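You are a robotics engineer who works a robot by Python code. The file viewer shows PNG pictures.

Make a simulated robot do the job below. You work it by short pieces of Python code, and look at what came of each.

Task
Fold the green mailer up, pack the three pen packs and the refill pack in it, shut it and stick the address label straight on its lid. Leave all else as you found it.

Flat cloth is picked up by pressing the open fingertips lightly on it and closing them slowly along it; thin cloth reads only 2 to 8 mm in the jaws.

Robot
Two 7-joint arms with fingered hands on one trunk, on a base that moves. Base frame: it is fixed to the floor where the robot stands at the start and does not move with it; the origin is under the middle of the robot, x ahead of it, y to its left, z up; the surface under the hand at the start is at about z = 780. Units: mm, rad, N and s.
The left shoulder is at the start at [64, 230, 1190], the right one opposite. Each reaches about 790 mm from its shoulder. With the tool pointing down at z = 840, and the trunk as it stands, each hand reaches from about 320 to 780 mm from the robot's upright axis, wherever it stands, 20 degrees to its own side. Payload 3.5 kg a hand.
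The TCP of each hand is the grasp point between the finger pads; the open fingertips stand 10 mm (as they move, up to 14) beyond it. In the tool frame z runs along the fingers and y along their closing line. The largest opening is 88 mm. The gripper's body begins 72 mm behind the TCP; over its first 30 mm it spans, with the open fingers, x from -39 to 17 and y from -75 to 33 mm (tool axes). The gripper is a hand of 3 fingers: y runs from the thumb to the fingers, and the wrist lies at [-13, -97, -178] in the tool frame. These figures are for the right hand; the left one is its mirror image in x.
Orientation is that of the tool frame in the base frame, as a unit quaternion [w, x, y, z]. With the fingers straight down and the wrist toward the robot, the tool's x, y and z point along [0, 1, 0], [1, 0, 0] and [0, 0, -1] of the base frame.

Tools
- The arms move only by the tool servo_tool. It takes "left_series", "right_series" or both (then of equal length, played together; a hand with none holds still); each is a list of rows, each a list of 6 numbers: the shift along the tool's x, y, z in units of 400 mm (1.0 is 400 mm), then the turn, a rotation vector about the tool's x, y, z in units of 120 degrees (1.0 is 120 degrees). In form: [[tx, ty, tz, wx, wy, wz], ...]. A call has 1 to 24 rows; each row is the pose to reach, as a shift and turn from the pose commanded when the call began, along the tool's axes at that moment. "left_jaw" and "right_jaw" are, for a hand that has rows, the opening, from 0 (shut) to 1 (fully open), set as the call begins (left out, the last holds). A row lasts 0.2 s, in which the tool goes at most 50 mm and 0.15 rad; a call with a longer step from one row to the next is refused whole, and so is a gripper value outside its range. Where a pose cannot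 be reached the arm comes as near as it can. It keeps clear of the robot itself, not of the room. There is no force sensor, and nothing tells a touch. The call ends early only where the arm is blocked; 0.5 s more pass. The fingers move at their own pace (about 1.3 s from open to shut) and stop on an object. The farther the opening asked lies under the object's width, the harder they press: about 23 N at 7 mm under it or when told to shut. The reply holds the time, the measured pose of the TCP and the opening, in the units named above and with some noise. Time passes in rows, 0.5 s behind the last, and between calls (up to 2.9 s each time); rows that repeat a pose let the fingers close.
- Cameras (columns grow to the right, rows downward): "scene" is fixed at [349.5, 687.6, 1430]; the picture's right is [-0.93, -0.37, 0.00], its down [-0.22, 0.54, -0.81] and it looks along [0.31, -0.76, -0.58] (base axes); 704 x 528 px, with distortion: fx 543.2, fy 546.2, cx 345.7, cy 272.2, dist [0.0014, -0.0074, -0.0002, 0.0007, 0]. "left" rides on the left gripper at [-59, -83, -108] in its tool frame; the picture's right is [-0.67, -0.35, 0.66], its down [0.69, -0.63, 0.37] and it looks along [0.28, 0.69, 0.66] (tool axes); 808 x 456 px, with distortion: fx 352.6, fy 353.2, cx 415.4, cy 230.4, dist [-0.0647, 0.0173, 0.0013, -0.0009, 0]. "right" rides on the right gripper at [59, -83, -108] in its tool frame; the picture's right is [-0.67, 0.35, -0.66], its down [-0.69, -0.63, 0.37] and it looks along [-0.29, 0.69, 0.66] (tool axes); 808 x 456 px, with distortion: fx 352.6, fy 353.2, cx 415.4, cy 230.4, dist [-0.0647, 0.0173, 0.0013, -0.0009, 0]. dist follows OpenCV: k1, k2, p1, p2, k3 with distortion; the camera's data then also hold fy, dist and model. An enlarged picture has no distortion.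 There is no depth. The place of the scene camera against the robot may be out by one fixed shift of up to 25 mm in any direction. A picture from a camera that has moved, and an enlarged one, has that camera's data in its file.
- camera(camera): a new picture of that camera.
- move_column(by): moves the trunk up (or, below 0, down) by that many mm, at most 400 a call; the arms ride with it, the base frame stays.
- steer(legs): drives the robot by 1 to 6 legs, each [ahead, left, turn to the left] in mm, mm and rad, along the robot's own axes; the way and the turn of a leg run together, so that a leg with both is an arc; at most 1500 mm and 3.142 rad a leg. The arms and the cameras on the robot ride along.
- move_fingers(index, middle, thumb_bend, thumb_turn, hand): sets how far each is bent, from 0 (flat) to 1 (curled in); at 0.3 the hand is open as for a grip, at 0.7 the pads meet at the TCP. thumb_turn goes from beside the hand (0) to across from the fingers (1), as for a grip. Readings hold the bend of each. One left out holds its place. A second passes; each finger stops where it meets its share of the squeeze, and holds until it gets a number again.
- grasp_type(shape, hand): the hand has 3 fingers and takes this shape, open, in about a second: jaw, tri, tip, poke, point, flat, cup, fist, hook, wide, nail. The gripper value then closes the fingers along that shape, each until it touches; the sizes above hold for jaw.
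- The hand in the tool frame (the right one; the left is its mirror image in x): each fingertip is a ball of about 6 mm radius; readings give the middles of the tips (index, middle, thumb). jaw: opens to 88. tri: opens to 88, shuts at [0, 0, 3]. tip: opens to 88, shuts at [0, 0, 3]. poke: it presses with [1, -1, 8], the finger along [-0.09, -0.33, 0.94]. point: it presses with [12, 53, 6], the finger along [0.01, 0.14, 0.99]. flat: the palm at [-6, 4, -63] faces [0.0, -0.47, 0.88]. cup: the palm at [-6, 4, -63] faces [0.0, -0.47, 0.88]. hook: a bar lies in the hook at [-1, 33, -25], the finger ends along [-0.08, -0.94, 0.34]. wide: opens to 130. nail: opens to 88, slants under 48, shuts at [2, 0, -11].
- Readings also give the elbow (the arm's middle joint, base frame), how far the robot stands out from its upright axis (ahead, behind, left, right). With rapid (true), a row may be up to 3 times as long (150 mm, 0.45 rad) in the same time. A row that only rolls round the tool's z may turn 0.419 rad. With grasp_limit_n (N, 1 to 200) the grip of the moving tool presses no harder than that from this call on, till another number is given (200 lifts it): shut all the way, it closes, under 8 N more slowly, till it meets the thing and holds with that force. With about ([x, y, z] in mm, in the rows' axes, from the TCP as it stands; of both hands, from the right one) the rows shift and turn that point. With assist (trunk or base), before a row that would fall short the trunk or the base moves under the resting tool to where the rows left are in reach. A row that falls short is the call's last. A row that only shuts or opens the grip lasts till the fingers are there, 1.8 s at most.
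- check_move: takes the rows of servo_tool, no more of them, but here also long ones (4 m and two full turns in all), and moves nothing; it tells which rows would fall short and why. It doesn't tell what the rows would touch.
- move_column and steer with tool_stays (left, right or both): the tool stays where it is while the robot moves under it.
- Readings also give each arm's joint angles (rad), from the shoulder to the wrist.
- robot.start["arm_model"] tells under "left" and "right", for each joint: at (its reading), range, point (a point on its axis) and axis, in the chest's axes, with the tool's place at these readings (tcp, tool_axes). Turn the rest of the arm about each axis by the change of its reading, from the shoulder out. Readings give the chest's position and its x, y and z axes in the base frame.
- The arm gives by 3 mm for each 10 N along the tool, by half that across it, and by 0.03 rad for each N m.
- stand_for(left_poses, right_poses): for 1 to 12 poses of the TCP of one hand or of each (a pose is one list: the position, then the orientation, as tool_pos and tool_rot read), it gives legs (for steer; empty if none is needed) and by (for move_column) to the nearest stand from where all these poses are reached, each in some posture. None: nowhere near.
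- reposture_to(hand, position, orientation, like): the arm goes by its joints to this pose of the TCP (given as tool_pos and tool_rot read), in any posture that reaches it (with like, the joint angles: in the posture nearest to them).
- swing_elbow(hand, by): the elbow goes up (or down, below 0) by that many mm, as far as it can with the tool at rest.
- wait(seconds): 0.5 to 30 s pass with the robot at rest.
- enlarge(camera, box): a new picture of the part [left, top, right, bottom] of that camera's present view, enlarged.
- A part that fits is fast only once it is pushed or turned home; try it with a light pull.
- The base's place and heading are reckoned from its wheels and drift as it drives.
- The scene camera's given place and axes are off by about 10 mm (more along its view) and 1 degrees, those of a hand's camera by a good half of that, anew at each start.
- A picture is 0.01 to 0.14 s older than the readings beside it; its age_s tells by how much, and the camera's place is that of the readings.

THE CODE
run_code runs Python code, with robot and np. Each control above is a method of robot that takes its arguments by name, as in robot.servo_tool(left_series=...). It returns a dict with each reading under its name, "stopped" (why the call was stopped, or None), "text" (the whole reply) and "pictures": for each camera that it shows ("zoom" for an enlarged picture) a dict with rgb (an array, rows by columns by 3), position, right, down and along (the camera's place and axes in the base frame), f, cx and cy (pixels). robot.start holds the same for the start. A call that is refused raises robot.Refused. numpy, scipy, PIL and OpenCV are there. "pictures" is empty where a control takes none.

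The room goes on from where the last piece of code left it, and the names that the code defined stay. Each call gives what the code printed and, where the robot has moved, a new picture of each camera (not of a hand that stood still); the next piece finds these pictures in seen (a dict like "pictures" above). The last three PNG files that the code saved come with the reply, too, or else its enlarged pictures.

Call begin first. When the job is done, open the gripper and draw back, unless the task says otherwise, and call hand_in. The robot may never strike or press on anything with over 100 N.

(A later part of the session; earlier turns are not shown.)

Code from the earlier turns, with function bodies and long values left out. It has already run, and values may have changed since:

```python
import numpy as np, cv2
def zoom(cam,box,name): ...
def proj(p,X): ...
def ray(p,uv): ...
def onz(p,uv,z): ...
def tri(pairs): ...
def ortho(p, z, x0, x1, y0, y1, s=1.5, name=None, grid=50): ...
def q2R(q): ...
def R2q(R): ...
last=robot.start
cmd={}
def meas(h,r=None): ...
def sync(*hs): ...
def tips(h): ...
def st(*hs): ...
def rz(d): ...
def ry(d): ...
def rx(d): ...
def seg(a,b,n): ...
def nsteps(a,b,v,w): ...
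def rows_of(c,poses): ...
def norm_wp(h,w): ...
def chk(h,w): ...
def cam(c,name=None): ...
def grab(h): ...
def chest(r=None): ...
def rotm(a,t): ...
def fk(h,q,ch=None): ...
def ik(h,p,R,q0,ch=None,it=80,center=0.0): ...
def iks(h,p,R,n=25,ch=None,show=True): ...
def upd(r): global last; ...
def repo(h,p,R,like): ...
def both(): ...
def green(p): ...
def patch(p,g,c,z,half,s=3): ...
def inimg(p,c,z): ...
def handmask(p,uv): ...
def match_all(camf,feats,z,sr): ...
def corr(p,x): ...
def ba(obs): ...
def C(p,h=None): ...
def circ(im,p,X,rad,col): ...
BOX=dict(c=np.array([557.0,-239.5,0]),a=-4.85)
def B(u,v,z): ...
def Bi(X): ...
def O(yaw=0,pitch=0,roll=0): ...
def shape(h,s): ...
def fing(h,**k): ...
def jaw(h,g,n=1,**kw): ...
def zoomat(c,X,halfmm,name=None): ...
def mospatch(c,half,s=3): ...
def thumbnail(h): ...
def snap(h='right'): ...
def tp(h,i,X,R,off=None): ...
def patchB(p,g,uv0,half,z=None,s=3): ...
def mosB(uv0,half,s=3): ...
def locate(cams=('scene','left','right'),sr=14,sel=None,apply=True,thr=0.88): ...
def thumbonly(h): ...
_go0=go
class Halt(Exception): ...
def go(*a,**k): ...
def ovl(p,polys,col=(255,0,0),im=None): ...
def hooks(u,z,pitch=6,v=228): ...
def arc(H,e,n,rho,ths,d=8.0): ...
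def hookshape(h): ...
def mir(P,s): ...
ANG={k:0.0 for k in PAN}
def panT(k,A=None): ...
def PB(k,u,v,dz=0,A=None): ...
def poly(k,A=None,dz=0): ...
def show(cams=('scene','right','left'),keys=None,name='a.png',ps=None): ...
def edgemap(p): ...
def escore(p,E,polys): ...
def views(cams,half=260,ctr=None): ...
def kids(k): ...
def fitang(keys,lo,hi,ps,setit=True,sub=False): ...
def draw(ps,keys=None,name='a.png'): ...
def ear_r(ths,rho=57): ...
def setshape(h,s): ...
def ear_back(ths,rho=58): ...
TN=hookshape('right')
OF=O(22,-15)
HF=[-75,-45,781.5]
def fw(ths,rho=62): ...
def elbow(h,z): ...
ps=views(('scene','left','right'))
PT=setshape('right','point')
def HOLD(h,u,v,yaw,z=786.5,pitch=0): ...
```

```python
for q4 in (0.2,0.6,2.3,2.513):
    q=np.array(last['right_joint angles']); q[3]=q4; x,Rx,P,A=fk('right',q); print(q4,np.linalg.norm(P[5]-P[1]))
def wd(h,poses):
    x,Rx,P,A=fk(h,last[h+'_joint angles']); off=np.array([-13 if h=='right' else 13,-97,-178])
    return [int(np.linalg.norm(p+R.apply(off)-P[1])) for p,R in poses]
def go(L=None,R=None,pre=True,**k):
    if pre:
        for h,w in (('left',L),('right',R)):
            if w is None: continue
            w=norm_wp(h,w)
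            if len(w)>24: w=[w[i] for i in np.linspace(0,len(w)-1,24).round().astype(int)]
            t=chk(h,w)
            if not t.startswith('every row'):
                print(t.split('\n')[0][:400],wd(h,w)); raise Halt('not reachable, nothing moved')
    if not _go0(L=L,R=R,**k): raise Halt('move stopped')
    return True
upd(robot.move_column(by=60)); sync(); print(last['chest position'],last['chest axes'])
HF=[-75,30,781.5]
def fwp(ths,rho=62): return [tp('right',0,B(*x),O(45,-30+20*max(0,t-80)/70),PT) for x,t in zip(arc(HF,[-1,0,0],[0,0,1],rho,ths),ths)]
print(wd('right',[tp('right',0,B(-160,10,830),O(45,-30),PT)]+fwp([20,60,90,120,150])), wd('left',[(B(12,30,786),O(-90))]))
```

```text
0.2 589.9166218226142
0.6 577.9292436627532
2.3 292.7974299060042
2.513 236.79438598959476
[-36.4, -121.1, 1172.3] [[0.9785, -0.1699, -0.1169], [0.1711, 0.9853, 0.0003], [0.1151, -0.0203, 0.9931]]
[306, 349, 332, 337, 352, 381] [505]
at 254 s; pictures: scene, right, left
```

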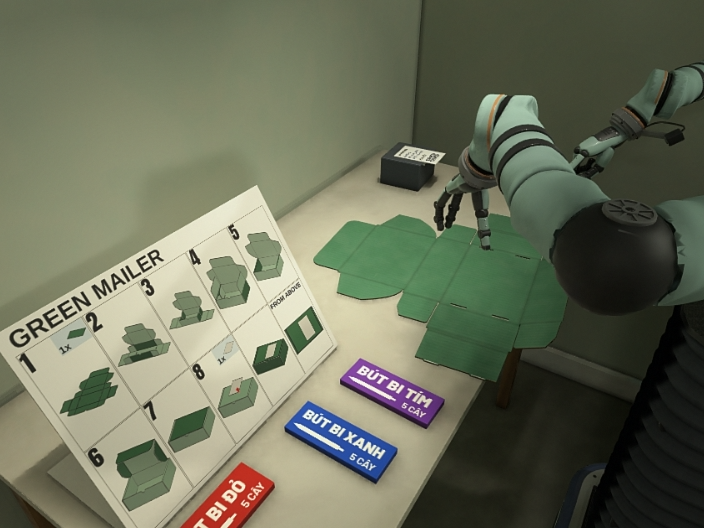

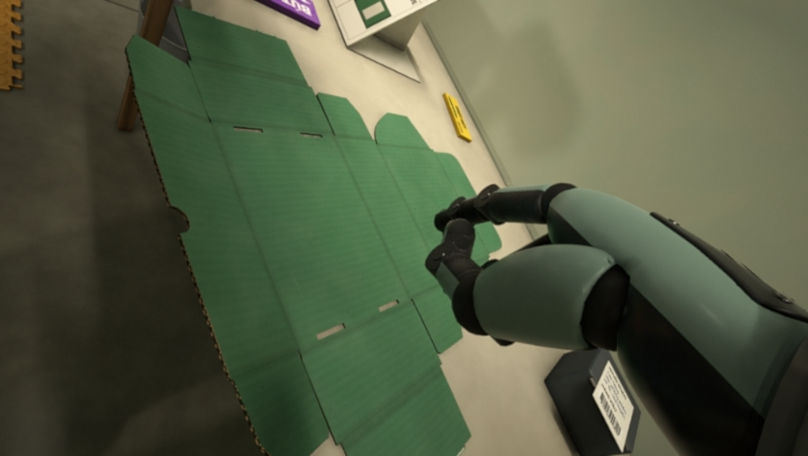

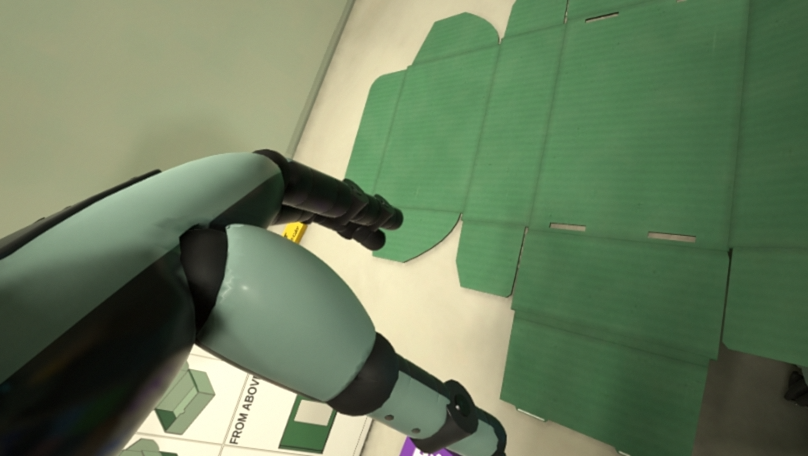

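```python
def HOLD(h,u,v,yaw,z=786.5,pitch=0,top=850):
    k='L' if h=='left' else 'R'
    go(**{k:(B(u,v,top),O(yaw,pitch))}); go(**{k:(B(u,v,797),None)},v=25); go(**{k:(B(u,v,z),None)},v=5)
go(R=[tp('right',0,B(-168,5,870),O(45,-30),PT)])
HOLD('left',12,30,-90,top=880)
go(R=[tp('right',0,B(-165,10,830),O(45,-30),PT),tp('right',0,B(-160,18,797),O(45,-30),PT)])
st()
def fw(ths): go(R=fwp(ths),hold=1)
fw(np.arange(20,61,8)); st(); print(last['right_fingertips'],last['left_fingertips'])
locate(('scene',),sel=lambda f:f[0]>-80)
ps=views(('scene','left','right')); fitang('F',30,90,ps,sub=True); draw(ps,name='a.png')
```

```text
left pos [ 451.1 -198.9  791.2] err [1.4 1.2 4.7] rerr [-0.9 -0.5  0. ] gap 82.7 bend [0.3, 0.3, 0.34, 0.97] 
   q [1.021, 0.513, -1.059, 1.316, 1.719, -1.038, -0.419] elbow [317.2, 139.0, 1018.3]
right pos [ 249.4 -241.8  770.7] err [-0.5  0.4  0.4] rerr [-0.1  0.2  0.1] gap 80.6 bend [0.29, 1.0, 0.98, 0.87] 
   q [0.082, 0.833, -0.901, 2.131, 0.075, -0.323, 0.574] elbow [-58.7, -573.3, 949.3]
left pos [ 450.6 -199.6  792.4] err [0.9 0.5 5.9] rerr [-1.2 -0.5  0.1] gap 82.0 bend [0.3, 0.3, 0.35, 0.97] 
   q [1.019, 0.515, -1.058, 1.318, 1.719, -1.037, -0.419] elbow [314.3, 140.2, 1018.7]
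right pos [ 296.7 -231.6  803.8] err [-0.8  1.1 -0.7] rerr [-0.   0.1  0.2] gap 80.6 bend [0.3, 1.0, 0.98, 0.87] 
   q [0.271, 0.824, -0.923, 2.138, 0.229, -0.457, 0.632] elbow [-7.9, -576.6, 951.3]
[[11.4, 52.5, 0.1], [-7.8, -5.9, -47.4], [14.9, 26.7, -22.2]] [[-5.0, 50.5, 2.5], [8.8, 49.0, 4.1], [0.1, -49.4, 0.7]]
box [ 436.7 -229.8   -3.1] n 13 med 0.9 [('s0', 4.2), ('s14', 2.8)]
F 58.0 per view [83. 82. 61.] [47.  3. 42.]
at 264 s; pictures: scene, right, left, a.png
```

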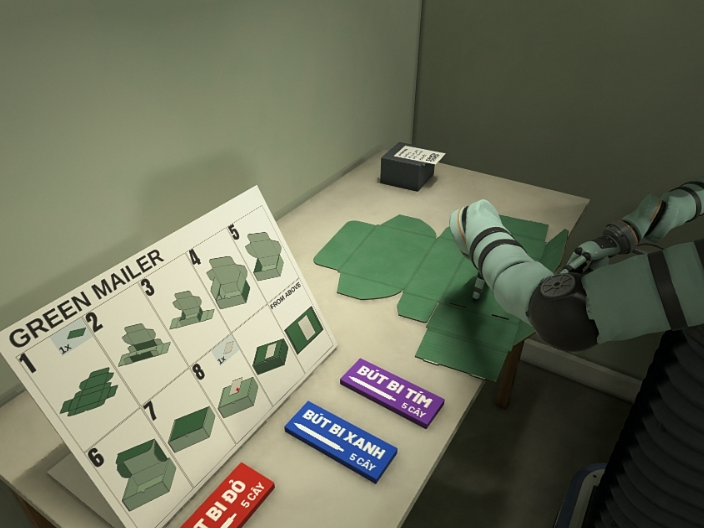

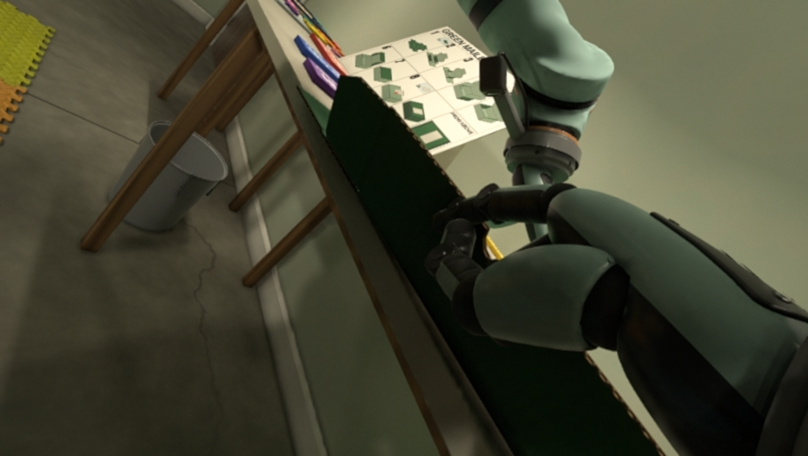

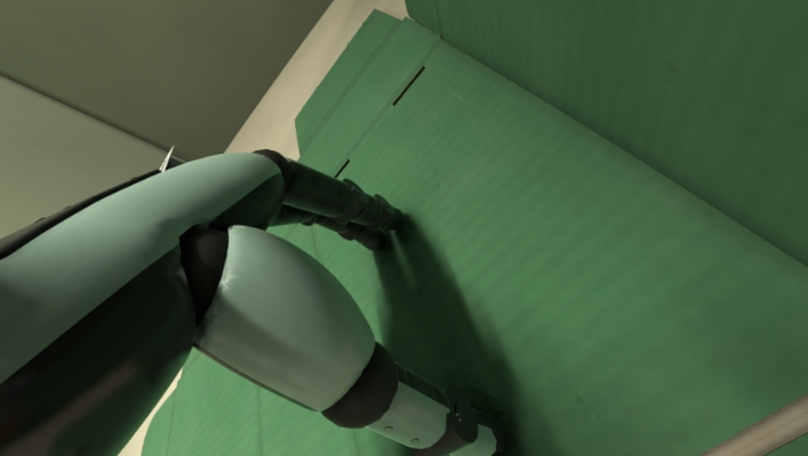

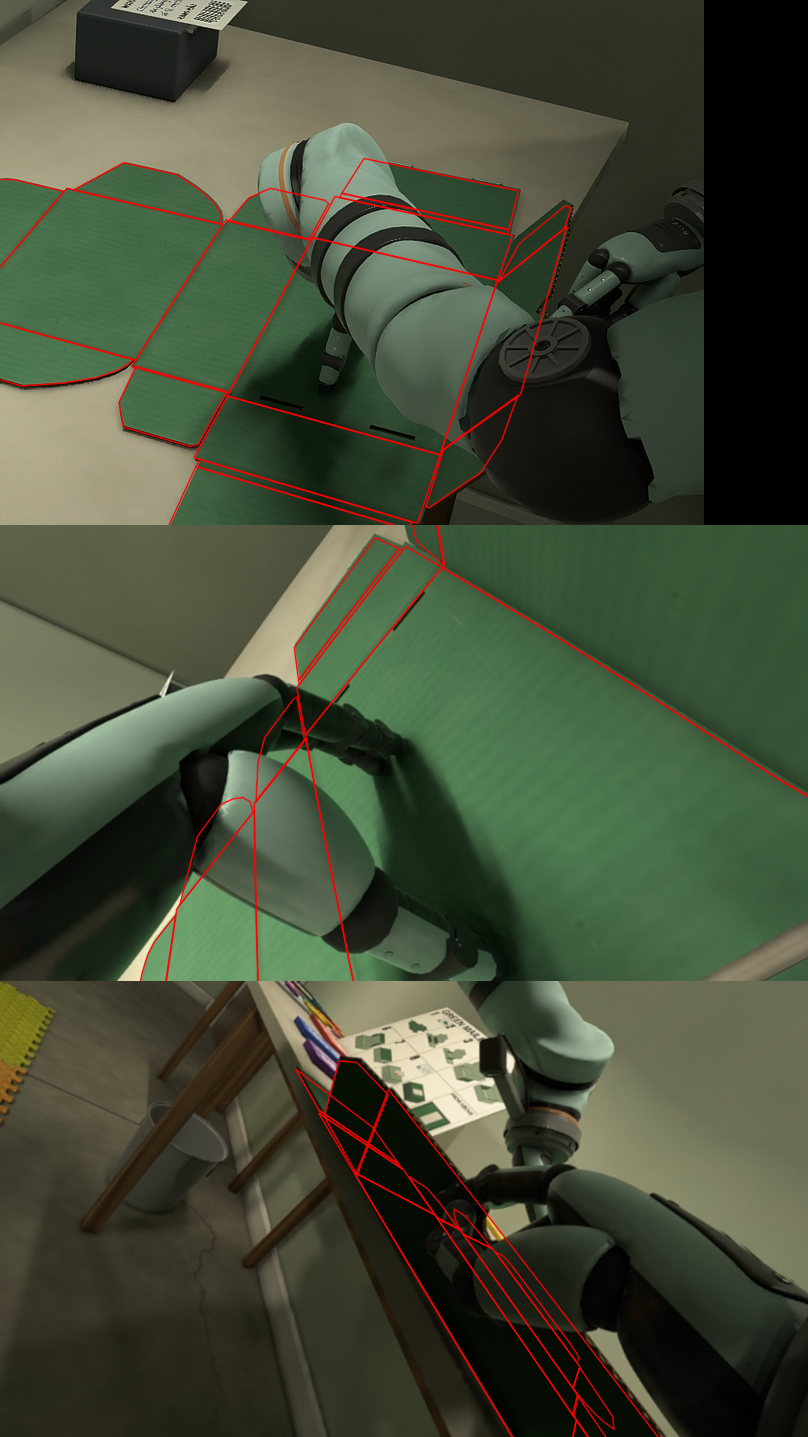

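```python
fw(np.arange(67,116,8)); st(); print(last['right_fingertips'],last['left_fingertips'])
locate(('scene',),sel=lambda f:f[0]>-80)
ps=views(('scene','left','right')); fitang('F',85,130,ps,sub=True); draw(ps,name='a.png')
```

```text
left pos [ 451.6 -199.3  790.8] err [1.9 0.8 4.3] rerr [-1.2 -0.5  0.4] gap 81.9 bend [0.3, 0.3, 0.36, 0.97] 
   q [1.021, 0.517, -1.059, 1.321, 1.714, -1.037, -0.412] elbow [314.3, 140.2, 1018.7]
right pos [ 351.7 -237.6  823.7] err [-0.2  1.   0.8] rerr [0.3 0.1 0.4] gap 0.0 bend [0.26, 1.0, 0.98, 0.87] 
   q [0.611, 0.859, -1.028, 2.082, 0.569, -0.693, 0.724] elbow [82.1, -582.2, 990.4]
[[11.0, 55.7, -0.5], [-7.8, -5.9, -47.4], [14.9, 26.7, -22.2]] [[-5.0, 50.5, 2.5], [8.5, 49.7, 3.0], [0.1, -49.4, 0.7]]
box [ 437.6 -228.5   -3.7] n 12 med 1.0 [('s0', 4.1)]
F 113.0 per view [ 85. 113. 105.] [32. 40. 23.]
at 267 s; pictures: scene, right, a.png
```

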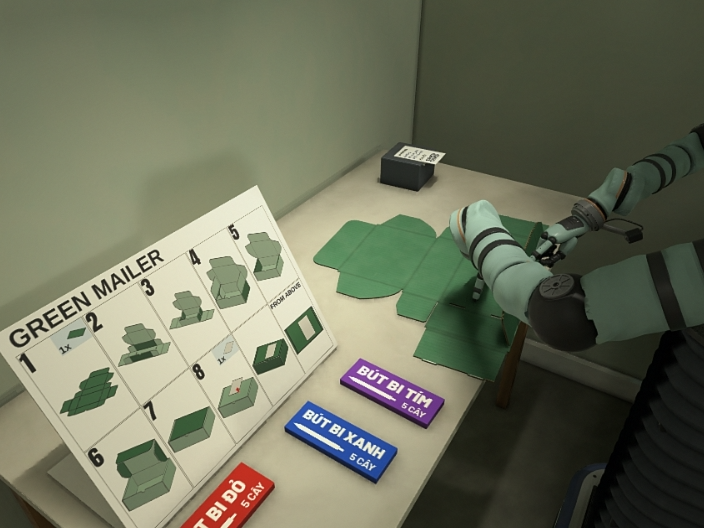

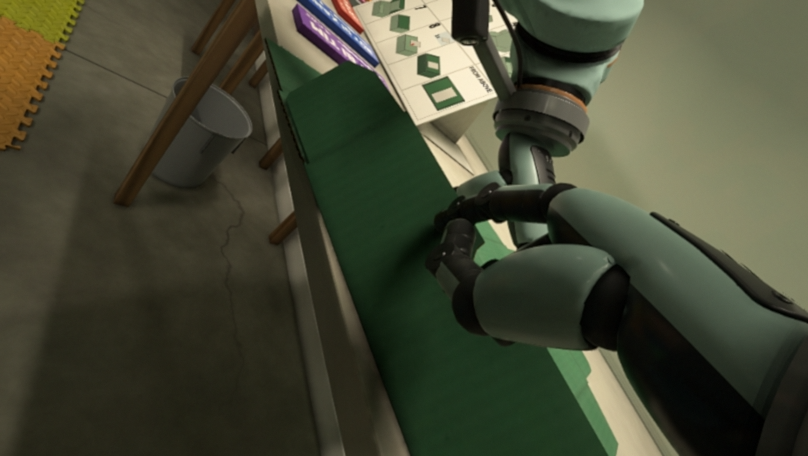

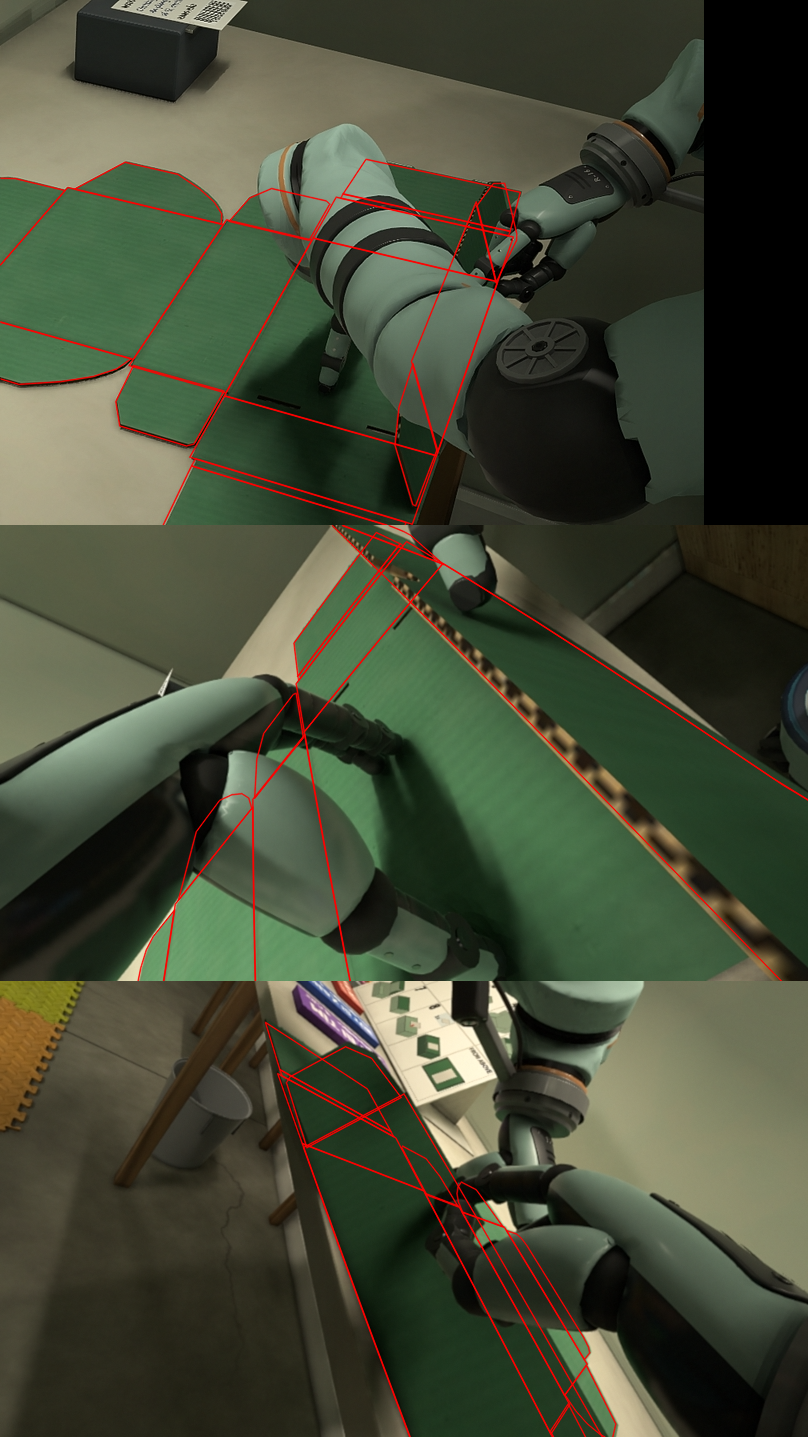

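```python
fw([122,130,138,146]); st(); print(last['right_fingertips'],last['left_fingertips'])
ps=views(('scene','left','right')); fitang('F',125,165,ps,sub=True); draw(ps,['F','Fer','Fel'],name='a.png')
fw(np.arange(138,65,-8))
ps=views(('scene','left','right')); fitang('F',65,110,ps,sub=True); draw(ps,['F','Fer','Fel'],name='b.png')
```

```text
left pos [ 452.  -199.5  790.8] err [2.3 0.6 4.3] rerr [-1.2 -0.7  0.4] gap 82.0 bend [0.3, 0.3, 0.36, 0.97] 
   q [1.021, 0.517, -1.058, 1.321, 1.716, -1.037, -0.414] elbow [313.3, 139.7, 1016.7]
right pos [ 376.2 -238.7  816.2] err [-2.8  0.9  3.6] rerr [ 0.5 -0.3  0.4] gap 80.8 bend [0.29, 1.0, 0.98, 0.87] 
   q [0.785, 0.819, -1.101, 1.97, 0.789, -0.826, 0.726] elbow [128.0, -572.6, 1009.5]
[[13.1, 52.5, -0.7], [-7.8, -5.9, -47.4], [14.9, 26.7, -22.2]] [[-5.0, 50.5, 2.5], [9.9, 50.9, 4.2], [-0.4, -49.8, 0.9]]
F 140.0 per view [139. 160. 132.] [17. 14. 30.]
F 105.0 per view [ 83. 105.  98.] [65. 47. 26.]
at 276 s; pictures: scene, right, a.png, b.png
```

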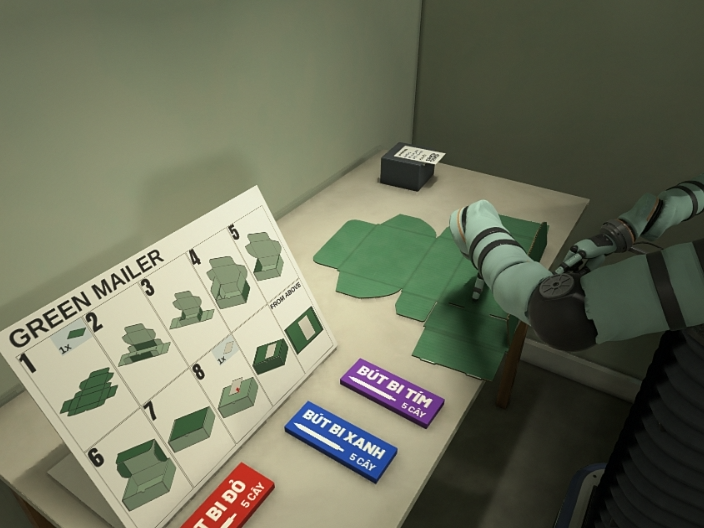

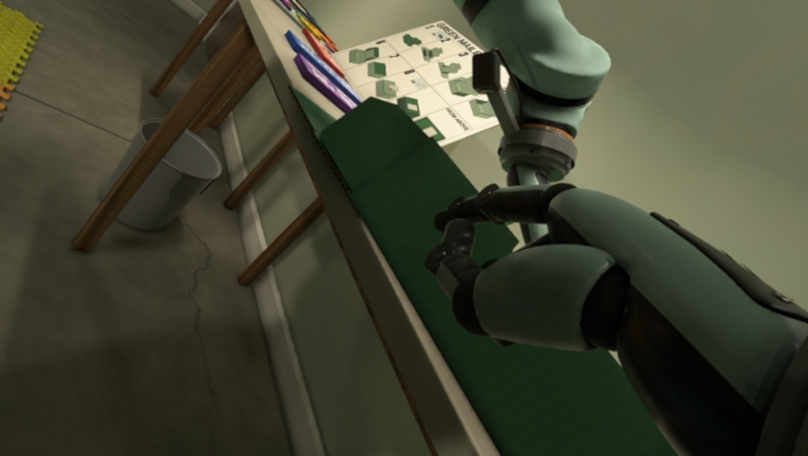

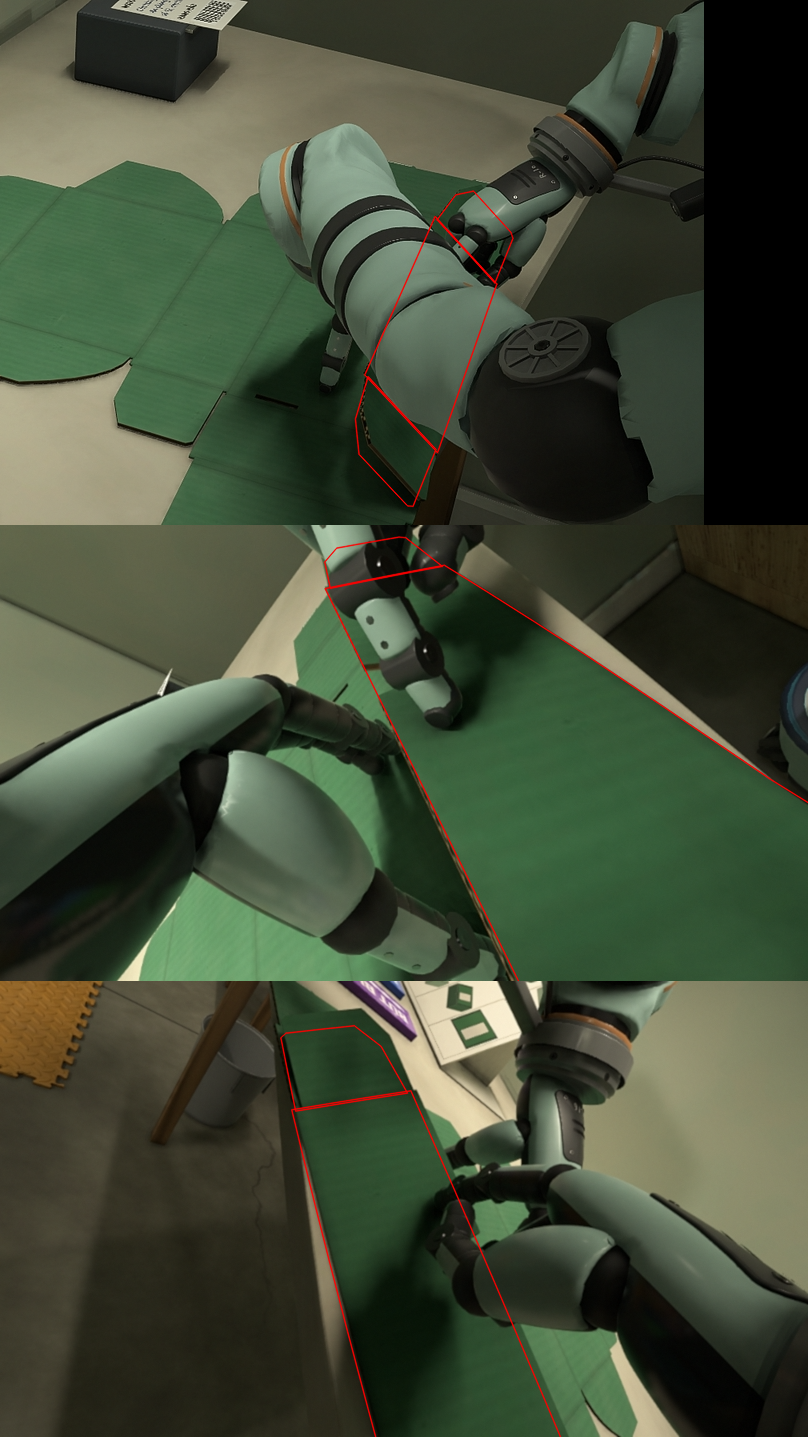

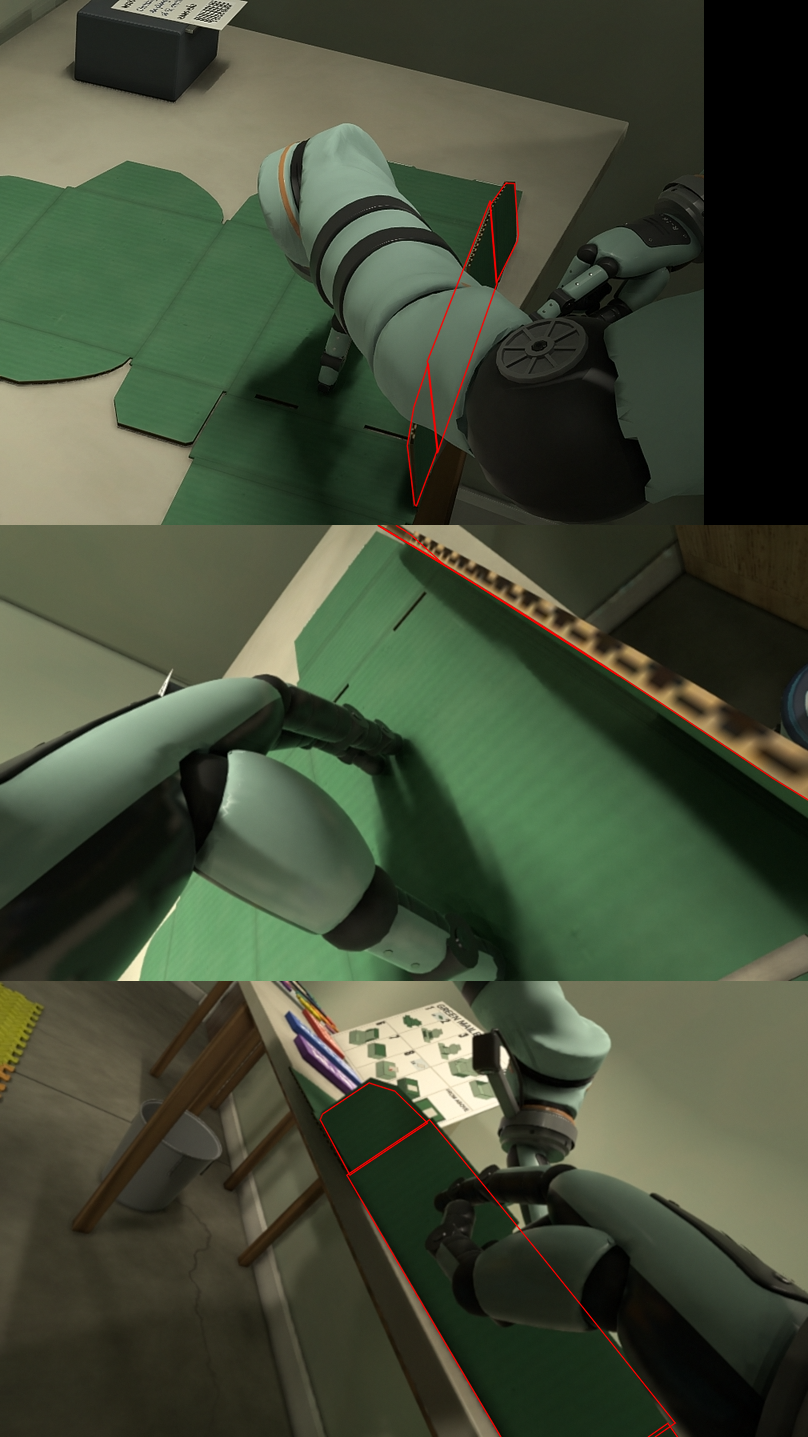

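```python
go(R=[tp('right',0,B(-130,-60,880),O(45,-10),PT)])
PK=setshape('right','poke'); print(last['right_fingertips'])
HF2=[-75,-70,781.5]
def fback(ths,d=-8,rho=63): go(R=[tp('right',0,B(*x),O(35,0),PK) for x in arc(HF2,[-1,0,0],[0,0,1],rho,ths,d=d)],hold=1)
def measF(lo=70,hi=115):
    p=C(cam('left'),'left'); E=edgemap(p); As=np.arange(lo,hi,0.5)
    # the tan top edge of the wall, seen from the left camera
    im=p['rgb'].astype(float); tan=((im[...,0]>im[...,1]+8)&(im[...,0]>110)).astype(np.float32); tan=cv2.GaussianBlur(tan,(0,0),5)
    sc=[]
    for a in As:
        Q=np.array([B(*PB('F',-149.3,v,0,{**ANG,'F':a})) for v in np.arange(15,75,2.)]); uv=proj(p,Q).round().astype(int)
        ok=(uv[:,0]>=0)&(uv[:,0]<808)&(uv[:,1]>=0)&(uv[:,1]<456); sc.append(tan[uv[ok,1],uv[ok,0]].sum())
    return As[int(np.argmax(sc))],round(float(max(sc)),1)
print('before',measF())
go(R=[tp('right',0,B(-42,-70,885),O(35,0),PK)])
fback([110,102,94,86,78]); fback([86,94,102,108])
print('after 78',measF())
ps=views(('scene','left','right')); fitang('F',80,110,ps,sub=True); draw(ps,['F','Fer','Fel'],name='a.png')
```

```text
[[1.8, -1.7, 2.0], [-7.9, -3.3, -39.8], [5.2, -3.4, -32.4]]
before (np.float64(104.5), 13.7)
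after 78 (np.float64(104.5), 0.0)
F 92.0 per view [ 83. 109.  95.] [44. 16. 31.]
at 286 s; pictures: scene, right, a.png
```

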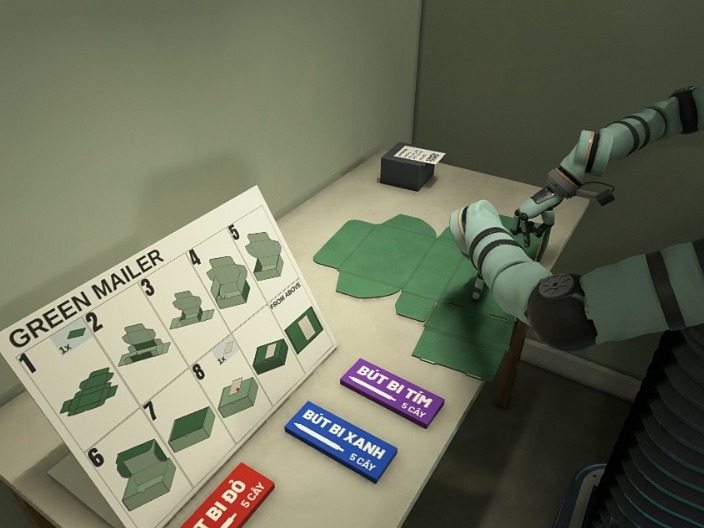

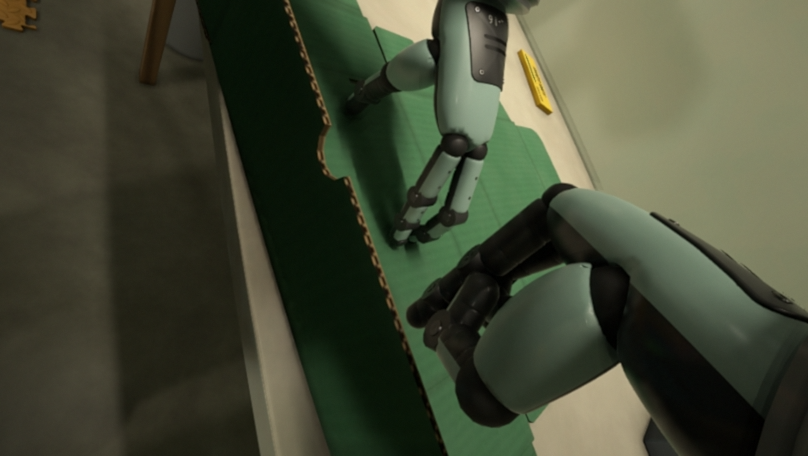

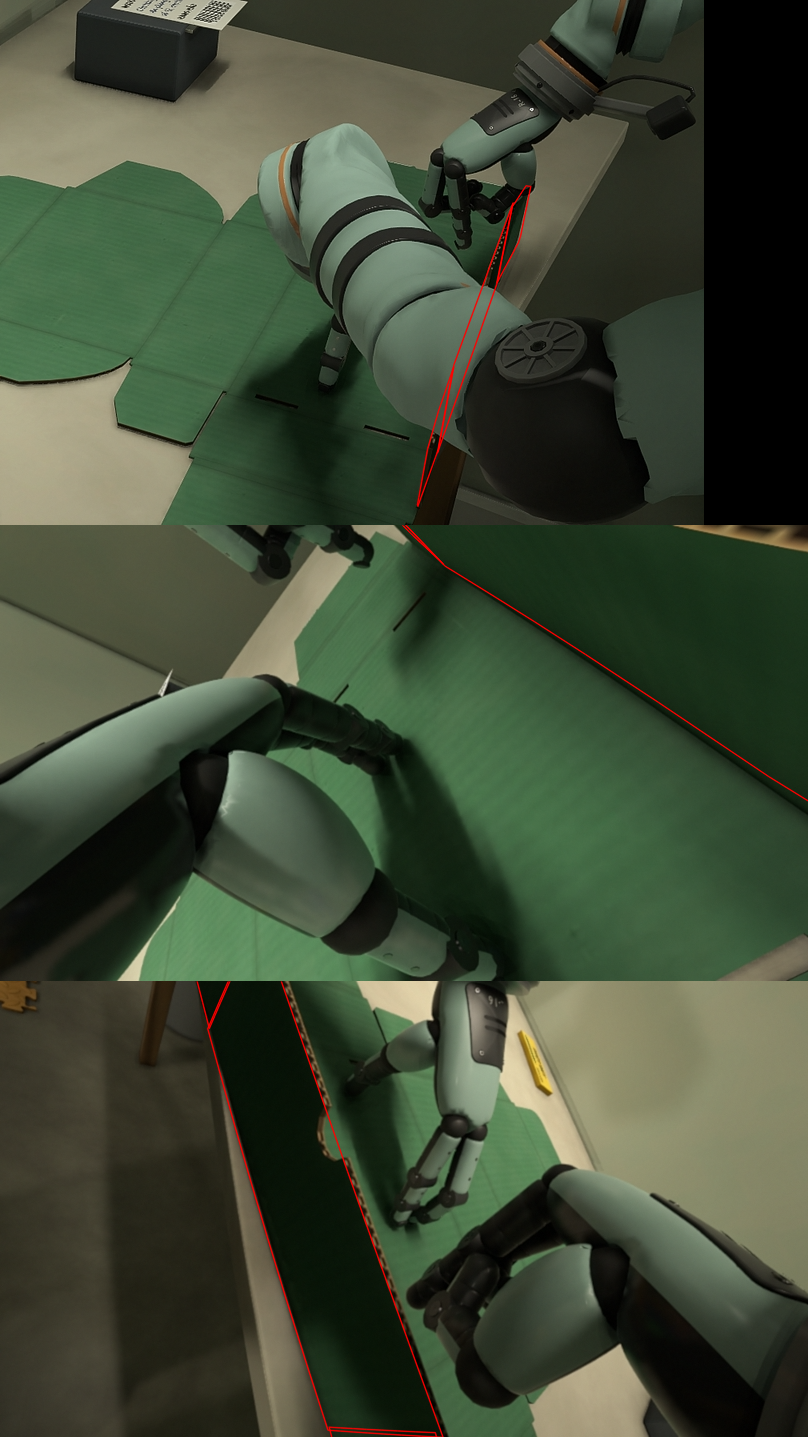

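```python
def tanmap(p,sig=2):
    im=p['rgb'].astype(np.float32); r=(im[...,0]+5)/(im[...,1]+5); b=(im[...,2]+5)/(im[...,0]+5)
    return cv2.GaussianBlur(((r>1.12)&(b<0.72)).astype(np.float32),(0,0),sig)
def fitedge(k,a,b,lo,hi,ps,setit=True,kk=None):
    As=np.arange(lo,hi,0.25); out=[]
    for p in ps:
        T=tanmap(p); H,W=T.shape; sc=[]
        for x in As:
            A={**ANG,k:x}; Q=np.linspace(B(*PB(kk or k,*a,0,A)),B(*PB(kk or k,*b,0,A)),80); uv=proj(p,Q).round().astype(int)
            ok=(uv[:,0]>=0)&(uv[:,0]<W)&(uv[:,1]>=0)&(uv[:,1]<H); sc.append(T[uv[ok,1],uv[ok,0]].sum())
        out.append((float(As[int(np.argmax(sc))]),round(float(max(sc)),1)))
    if setit: ANG[k]=max(out,key=lambda o:o[1])[0]
    return out
def mF(): return fitedge('F',(-149.3,-110),(-149.3,110),80,115,views(('right',)))
print(mF())
home=cmd['right']
def fpush(th,sec):
    go(R=[tp('right',0,B(-47,-70,875),O(35,0),PK),tp('right',0,B(-100,-70,875),O(35,-15),PK)])
    go(R=[tp('right',0,B(*x),O(35,-15),PK) for x in arc(HF2,[-1,0,0],[0,0,1],66,[80,90,100,106,th],d=8)],hold=1)
    a=fitedge('F',(-149.3,-110),(-149.3,110),95,130,views(('left',)))
    if sec: upd(robot.wait(seconds=sec))
    go(R=[tp('right',0,B(*x),O(35,-15),PK) for x in arc(HF2,[-1,0,0],[0,0,1],66,[106,98,90,82],d=8)])
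    go(R=[tp('right',0,B(-100,-70,875),O(35,-15),PK),tp('right',0,B(-47,-70,875),O(35,0),PK),home])
    print('held at',a,'for',sec,'rest',mF())
fpush(110,0); fpush(110,30)
```

```text
[(93.25, 38.2)]
held at [(110.0, 55.8)] for 0 rest [(108.0, 24.4)]
held at [(110.25, 56.4)] for 30 rest [(105.75, 23.3)]
at 332 s; pictures: scene
```

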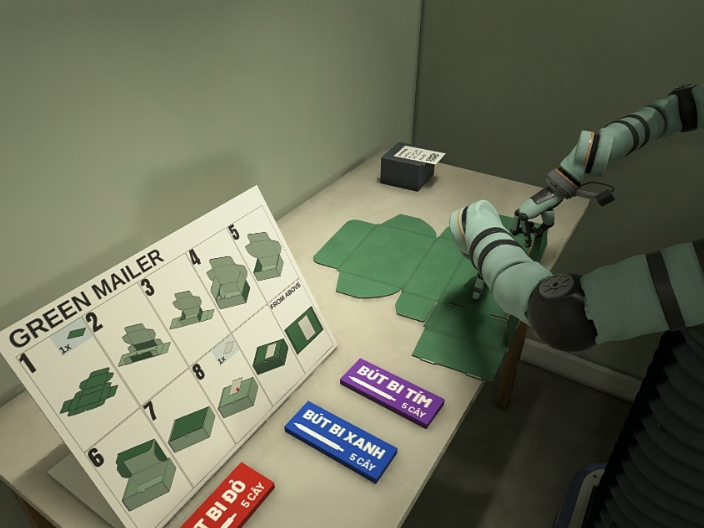

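```python
ANG['F']=93.25
ps=views(('left','right')); draw(ps,['F','Fer','Fel'],name='a.png'); st()
print(fitedge('F',(-149.3,-110),(-149.3,110),80,115,ps,setit=False))
```

```text
left pos [ 452.8 -199.9  791.6] err [3.1 0.2 5.1] rerr [-1.3 -0.5  0.1] gap 81.5 bend [0.3, 0.3, 0.36, 0.97] 
   q [1.021, 0.518, -1.058, 1.326, 1.716, -1.037, -0.412] elbow [314.5, 138.7, 1019.7]
right pos [ 387.2 -293.8  840.7] err [-0.5  2.2 -0.2] rerr [ 0.3  0.2 -0.2] gap 0.0 bend [0.71, 0.93, 1.0, 1.0] 
   q [0.93, 0.92, -1.108, 1.993, 1.058, -1.103, 0.925] elbow [143.9, -587.3, 1053.6]
[(104.0, 37.8), (105.5, 23.0)]
at 334 s; pictures: a.png
```

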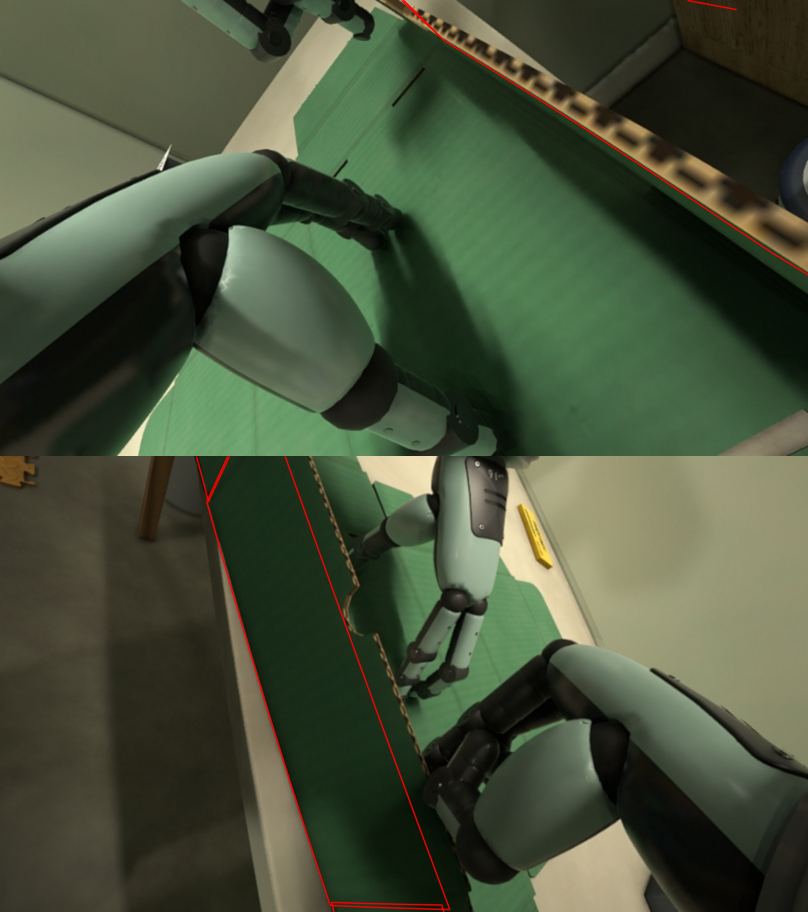

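```python
fback([102,94,86,78,72,66]); fback([74,82,90,98,108])
print('after pull 66',mF())
fpush(110,0)
```

```text
after pull 66 [(89.0, 42.0)]
held at [(109.25, 56.6)] for 0 rest [(102.75, 30.8)]
at 347 s; pictures: scene, right
```

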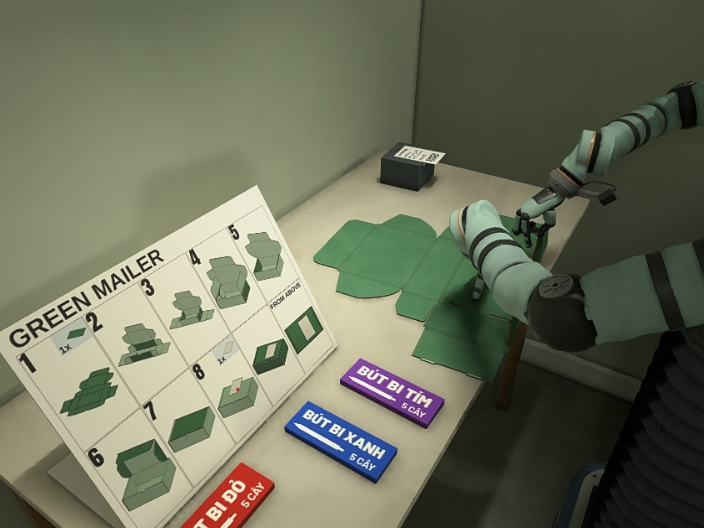

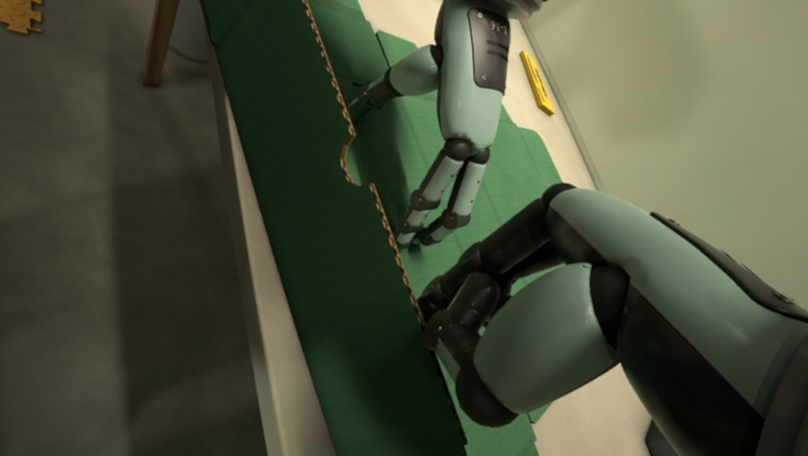

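```python
fback([102,94,86,78]); fback([86,94,104])
print(mF())
go(R=[tp('right',0,B(-50,-70,890),O(35,0),PK)])
go(L=(B(12,30,880),None),v=20)
PT=setshape('right','point')
go(L=(B(-20,190,940),O(-35,10)),R=(B(-20,-190,940),O(35,10)))
locate(sel=lambda f:-80<f[0]<85)
ps=views(('scene','left','right')); fitang('K',-3,15,ps,sub=True); draw(ps,name='a.png'); st()
```

```text
[(88.0, 41.0)]
box [ 438.1 -228.7   -3.8] n 12 med 0.9 [('s0', 2.8)]
K 1.0 per view [0. 0. 1.] [154.  90. 129.]
left pos [430.7 -37.9 941. ] err [ 0.9 -0.3  1. ] rerr [-0.3 -0.1 -0. ] gap 80.8 bend [0.3, 0.3, 0.36, 0.97] 
   q [1.192, 1.171, -1.098, 2.121, 1.522, -1.374, 1.155] elbow [300.5, 285.1, 1153.9]
right pos [ 404.  -416.   939.1] err [-1.5  0.8 -0.9] rerr [0.4 0.1 0.3] gap 80.7 bend [0.29, 1.0, 0.98, 0.87] 
   q [1.15, 1.234, -1.054, 1.899, 1.73, -1.216, 0.545] elbow [120.8, -629.7, 1154.6]
at 362 s; pictures: scene, right, left, a.png
```

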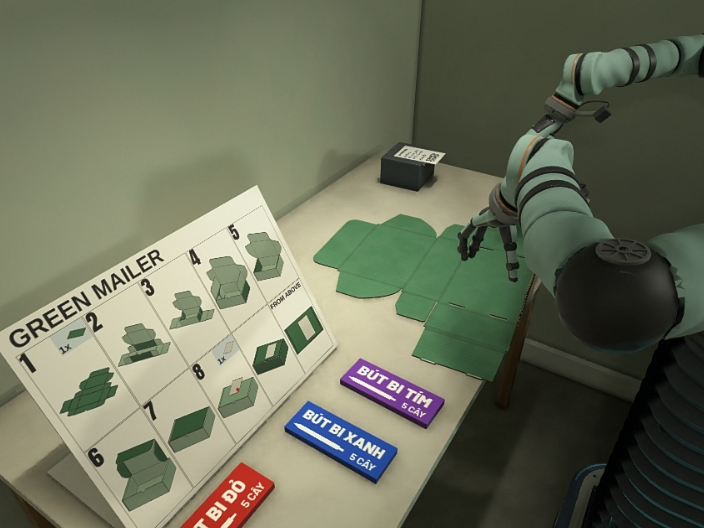

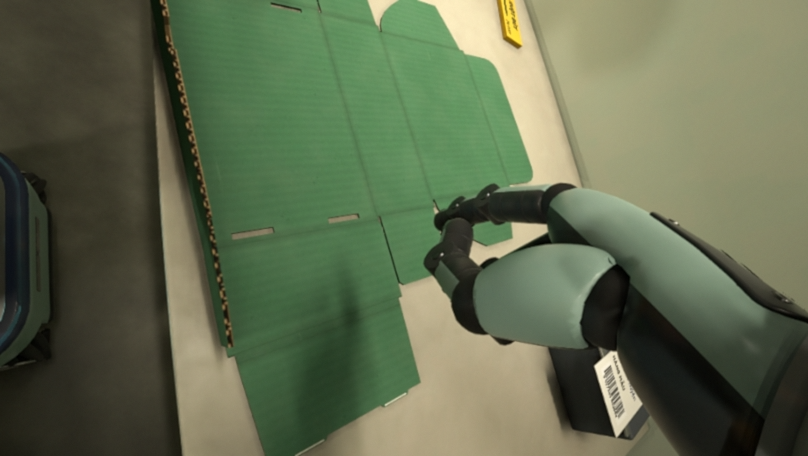

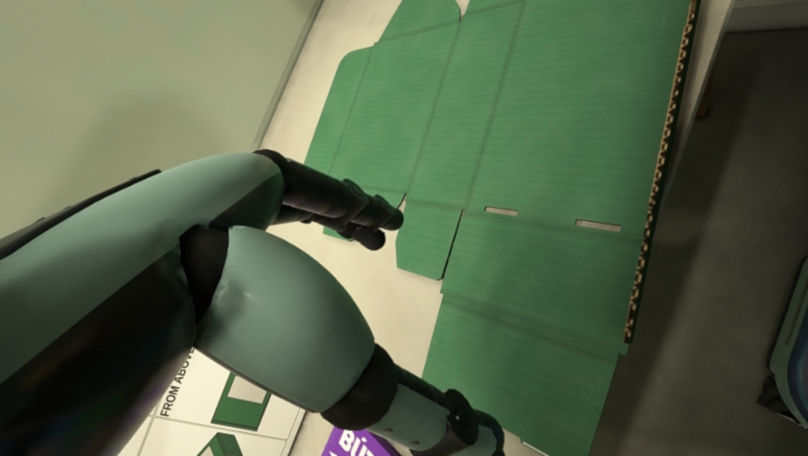

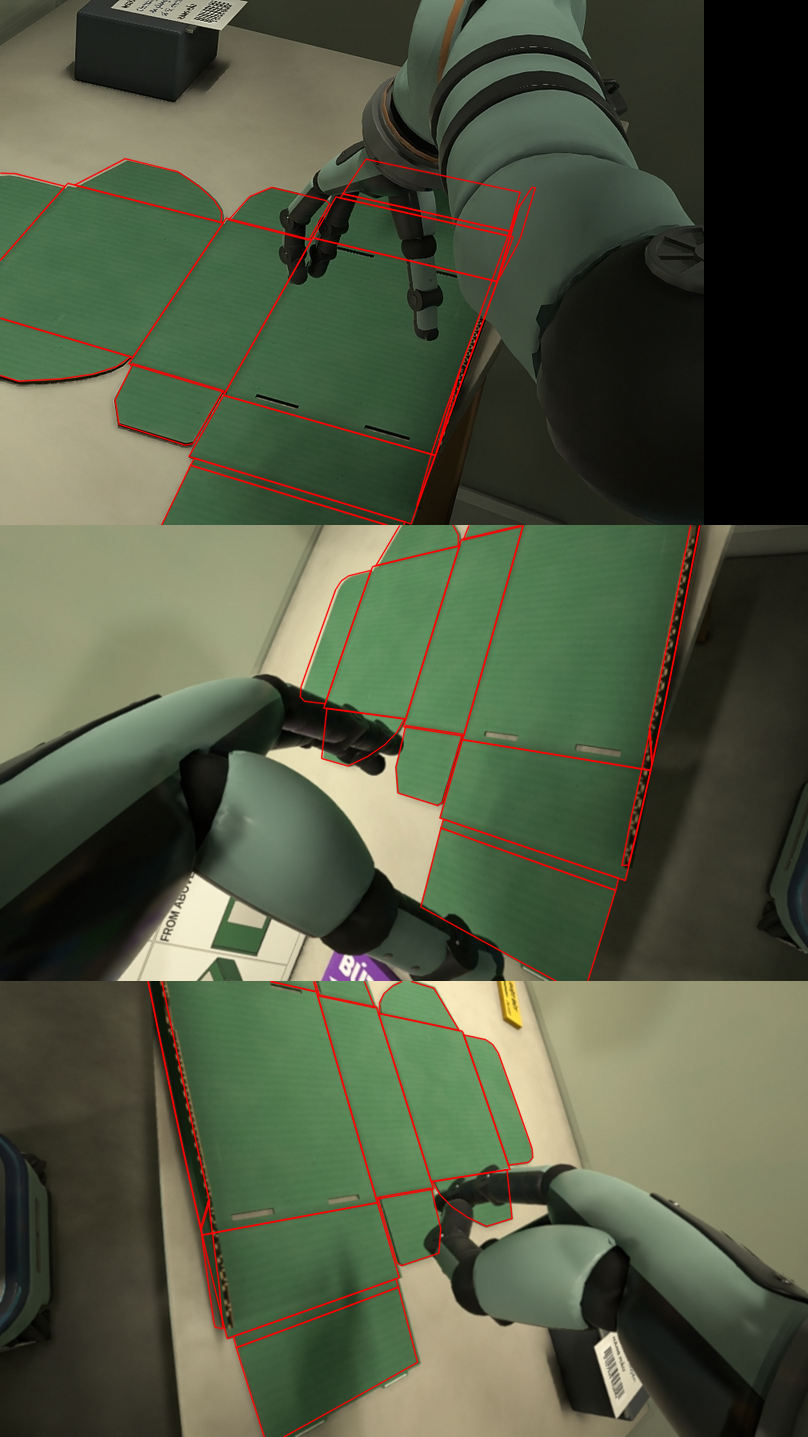

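```python
ANG['K']=0
upd(robot.move_column(by=-25)); sync()
go(L=(B(-76,-30,900),O(0,0)),R=(B(20,-300,930),O(45,0)),lj=0.55)
go(L=(B(-76,-30,838),O(0,0)),v=15,hold=1)
st('left'); print(Bi(tips('left')))
jaw('left',0.0,4,grasp_limit_n=15)
st('left'); print(Bi(tips('left')))
ps=views(('scene','right')); draw(ps,['F','base'],name='a.png')
```

```text
left pos [ 362.1 -254.   836.4] err [ 1.8 -0.3 -1.6] rerr [ 0.3  0.2 -0.1] gap 48.1 bend [0.48, 0.48, 0.48, 1.0] 
   q [1.459, 0.309, -1.504, 1.813, 1.342, -2.023, 2.632] elbow [353.7, 33.8, 1070.1]
[[ -44.028  -35.207  832.381]
 [ -43.81   -20.913  833.46 ]
 [-104.717  -29.956  834.493]]
left pos [ 362.1 -253.9  836.6] err [ 1.8 -0.2 -1.4] rerr [0.2 0.1 0. ] gap 1.0 bend [0.71, 0.71, 0.67, 1.0] 
   q [1.459, 0.309, -1.504, 1.813, 1.342, -2.025, 2.634] elbow [353.7, 33.8, 1070.1]
[[-72.02  -36.383 833.27 ]
 [-71.926 -21.086 833.934]
 [-81.821 -30.691 834.209]]
at 372 s; pictures: scene, right, left, a.png
```

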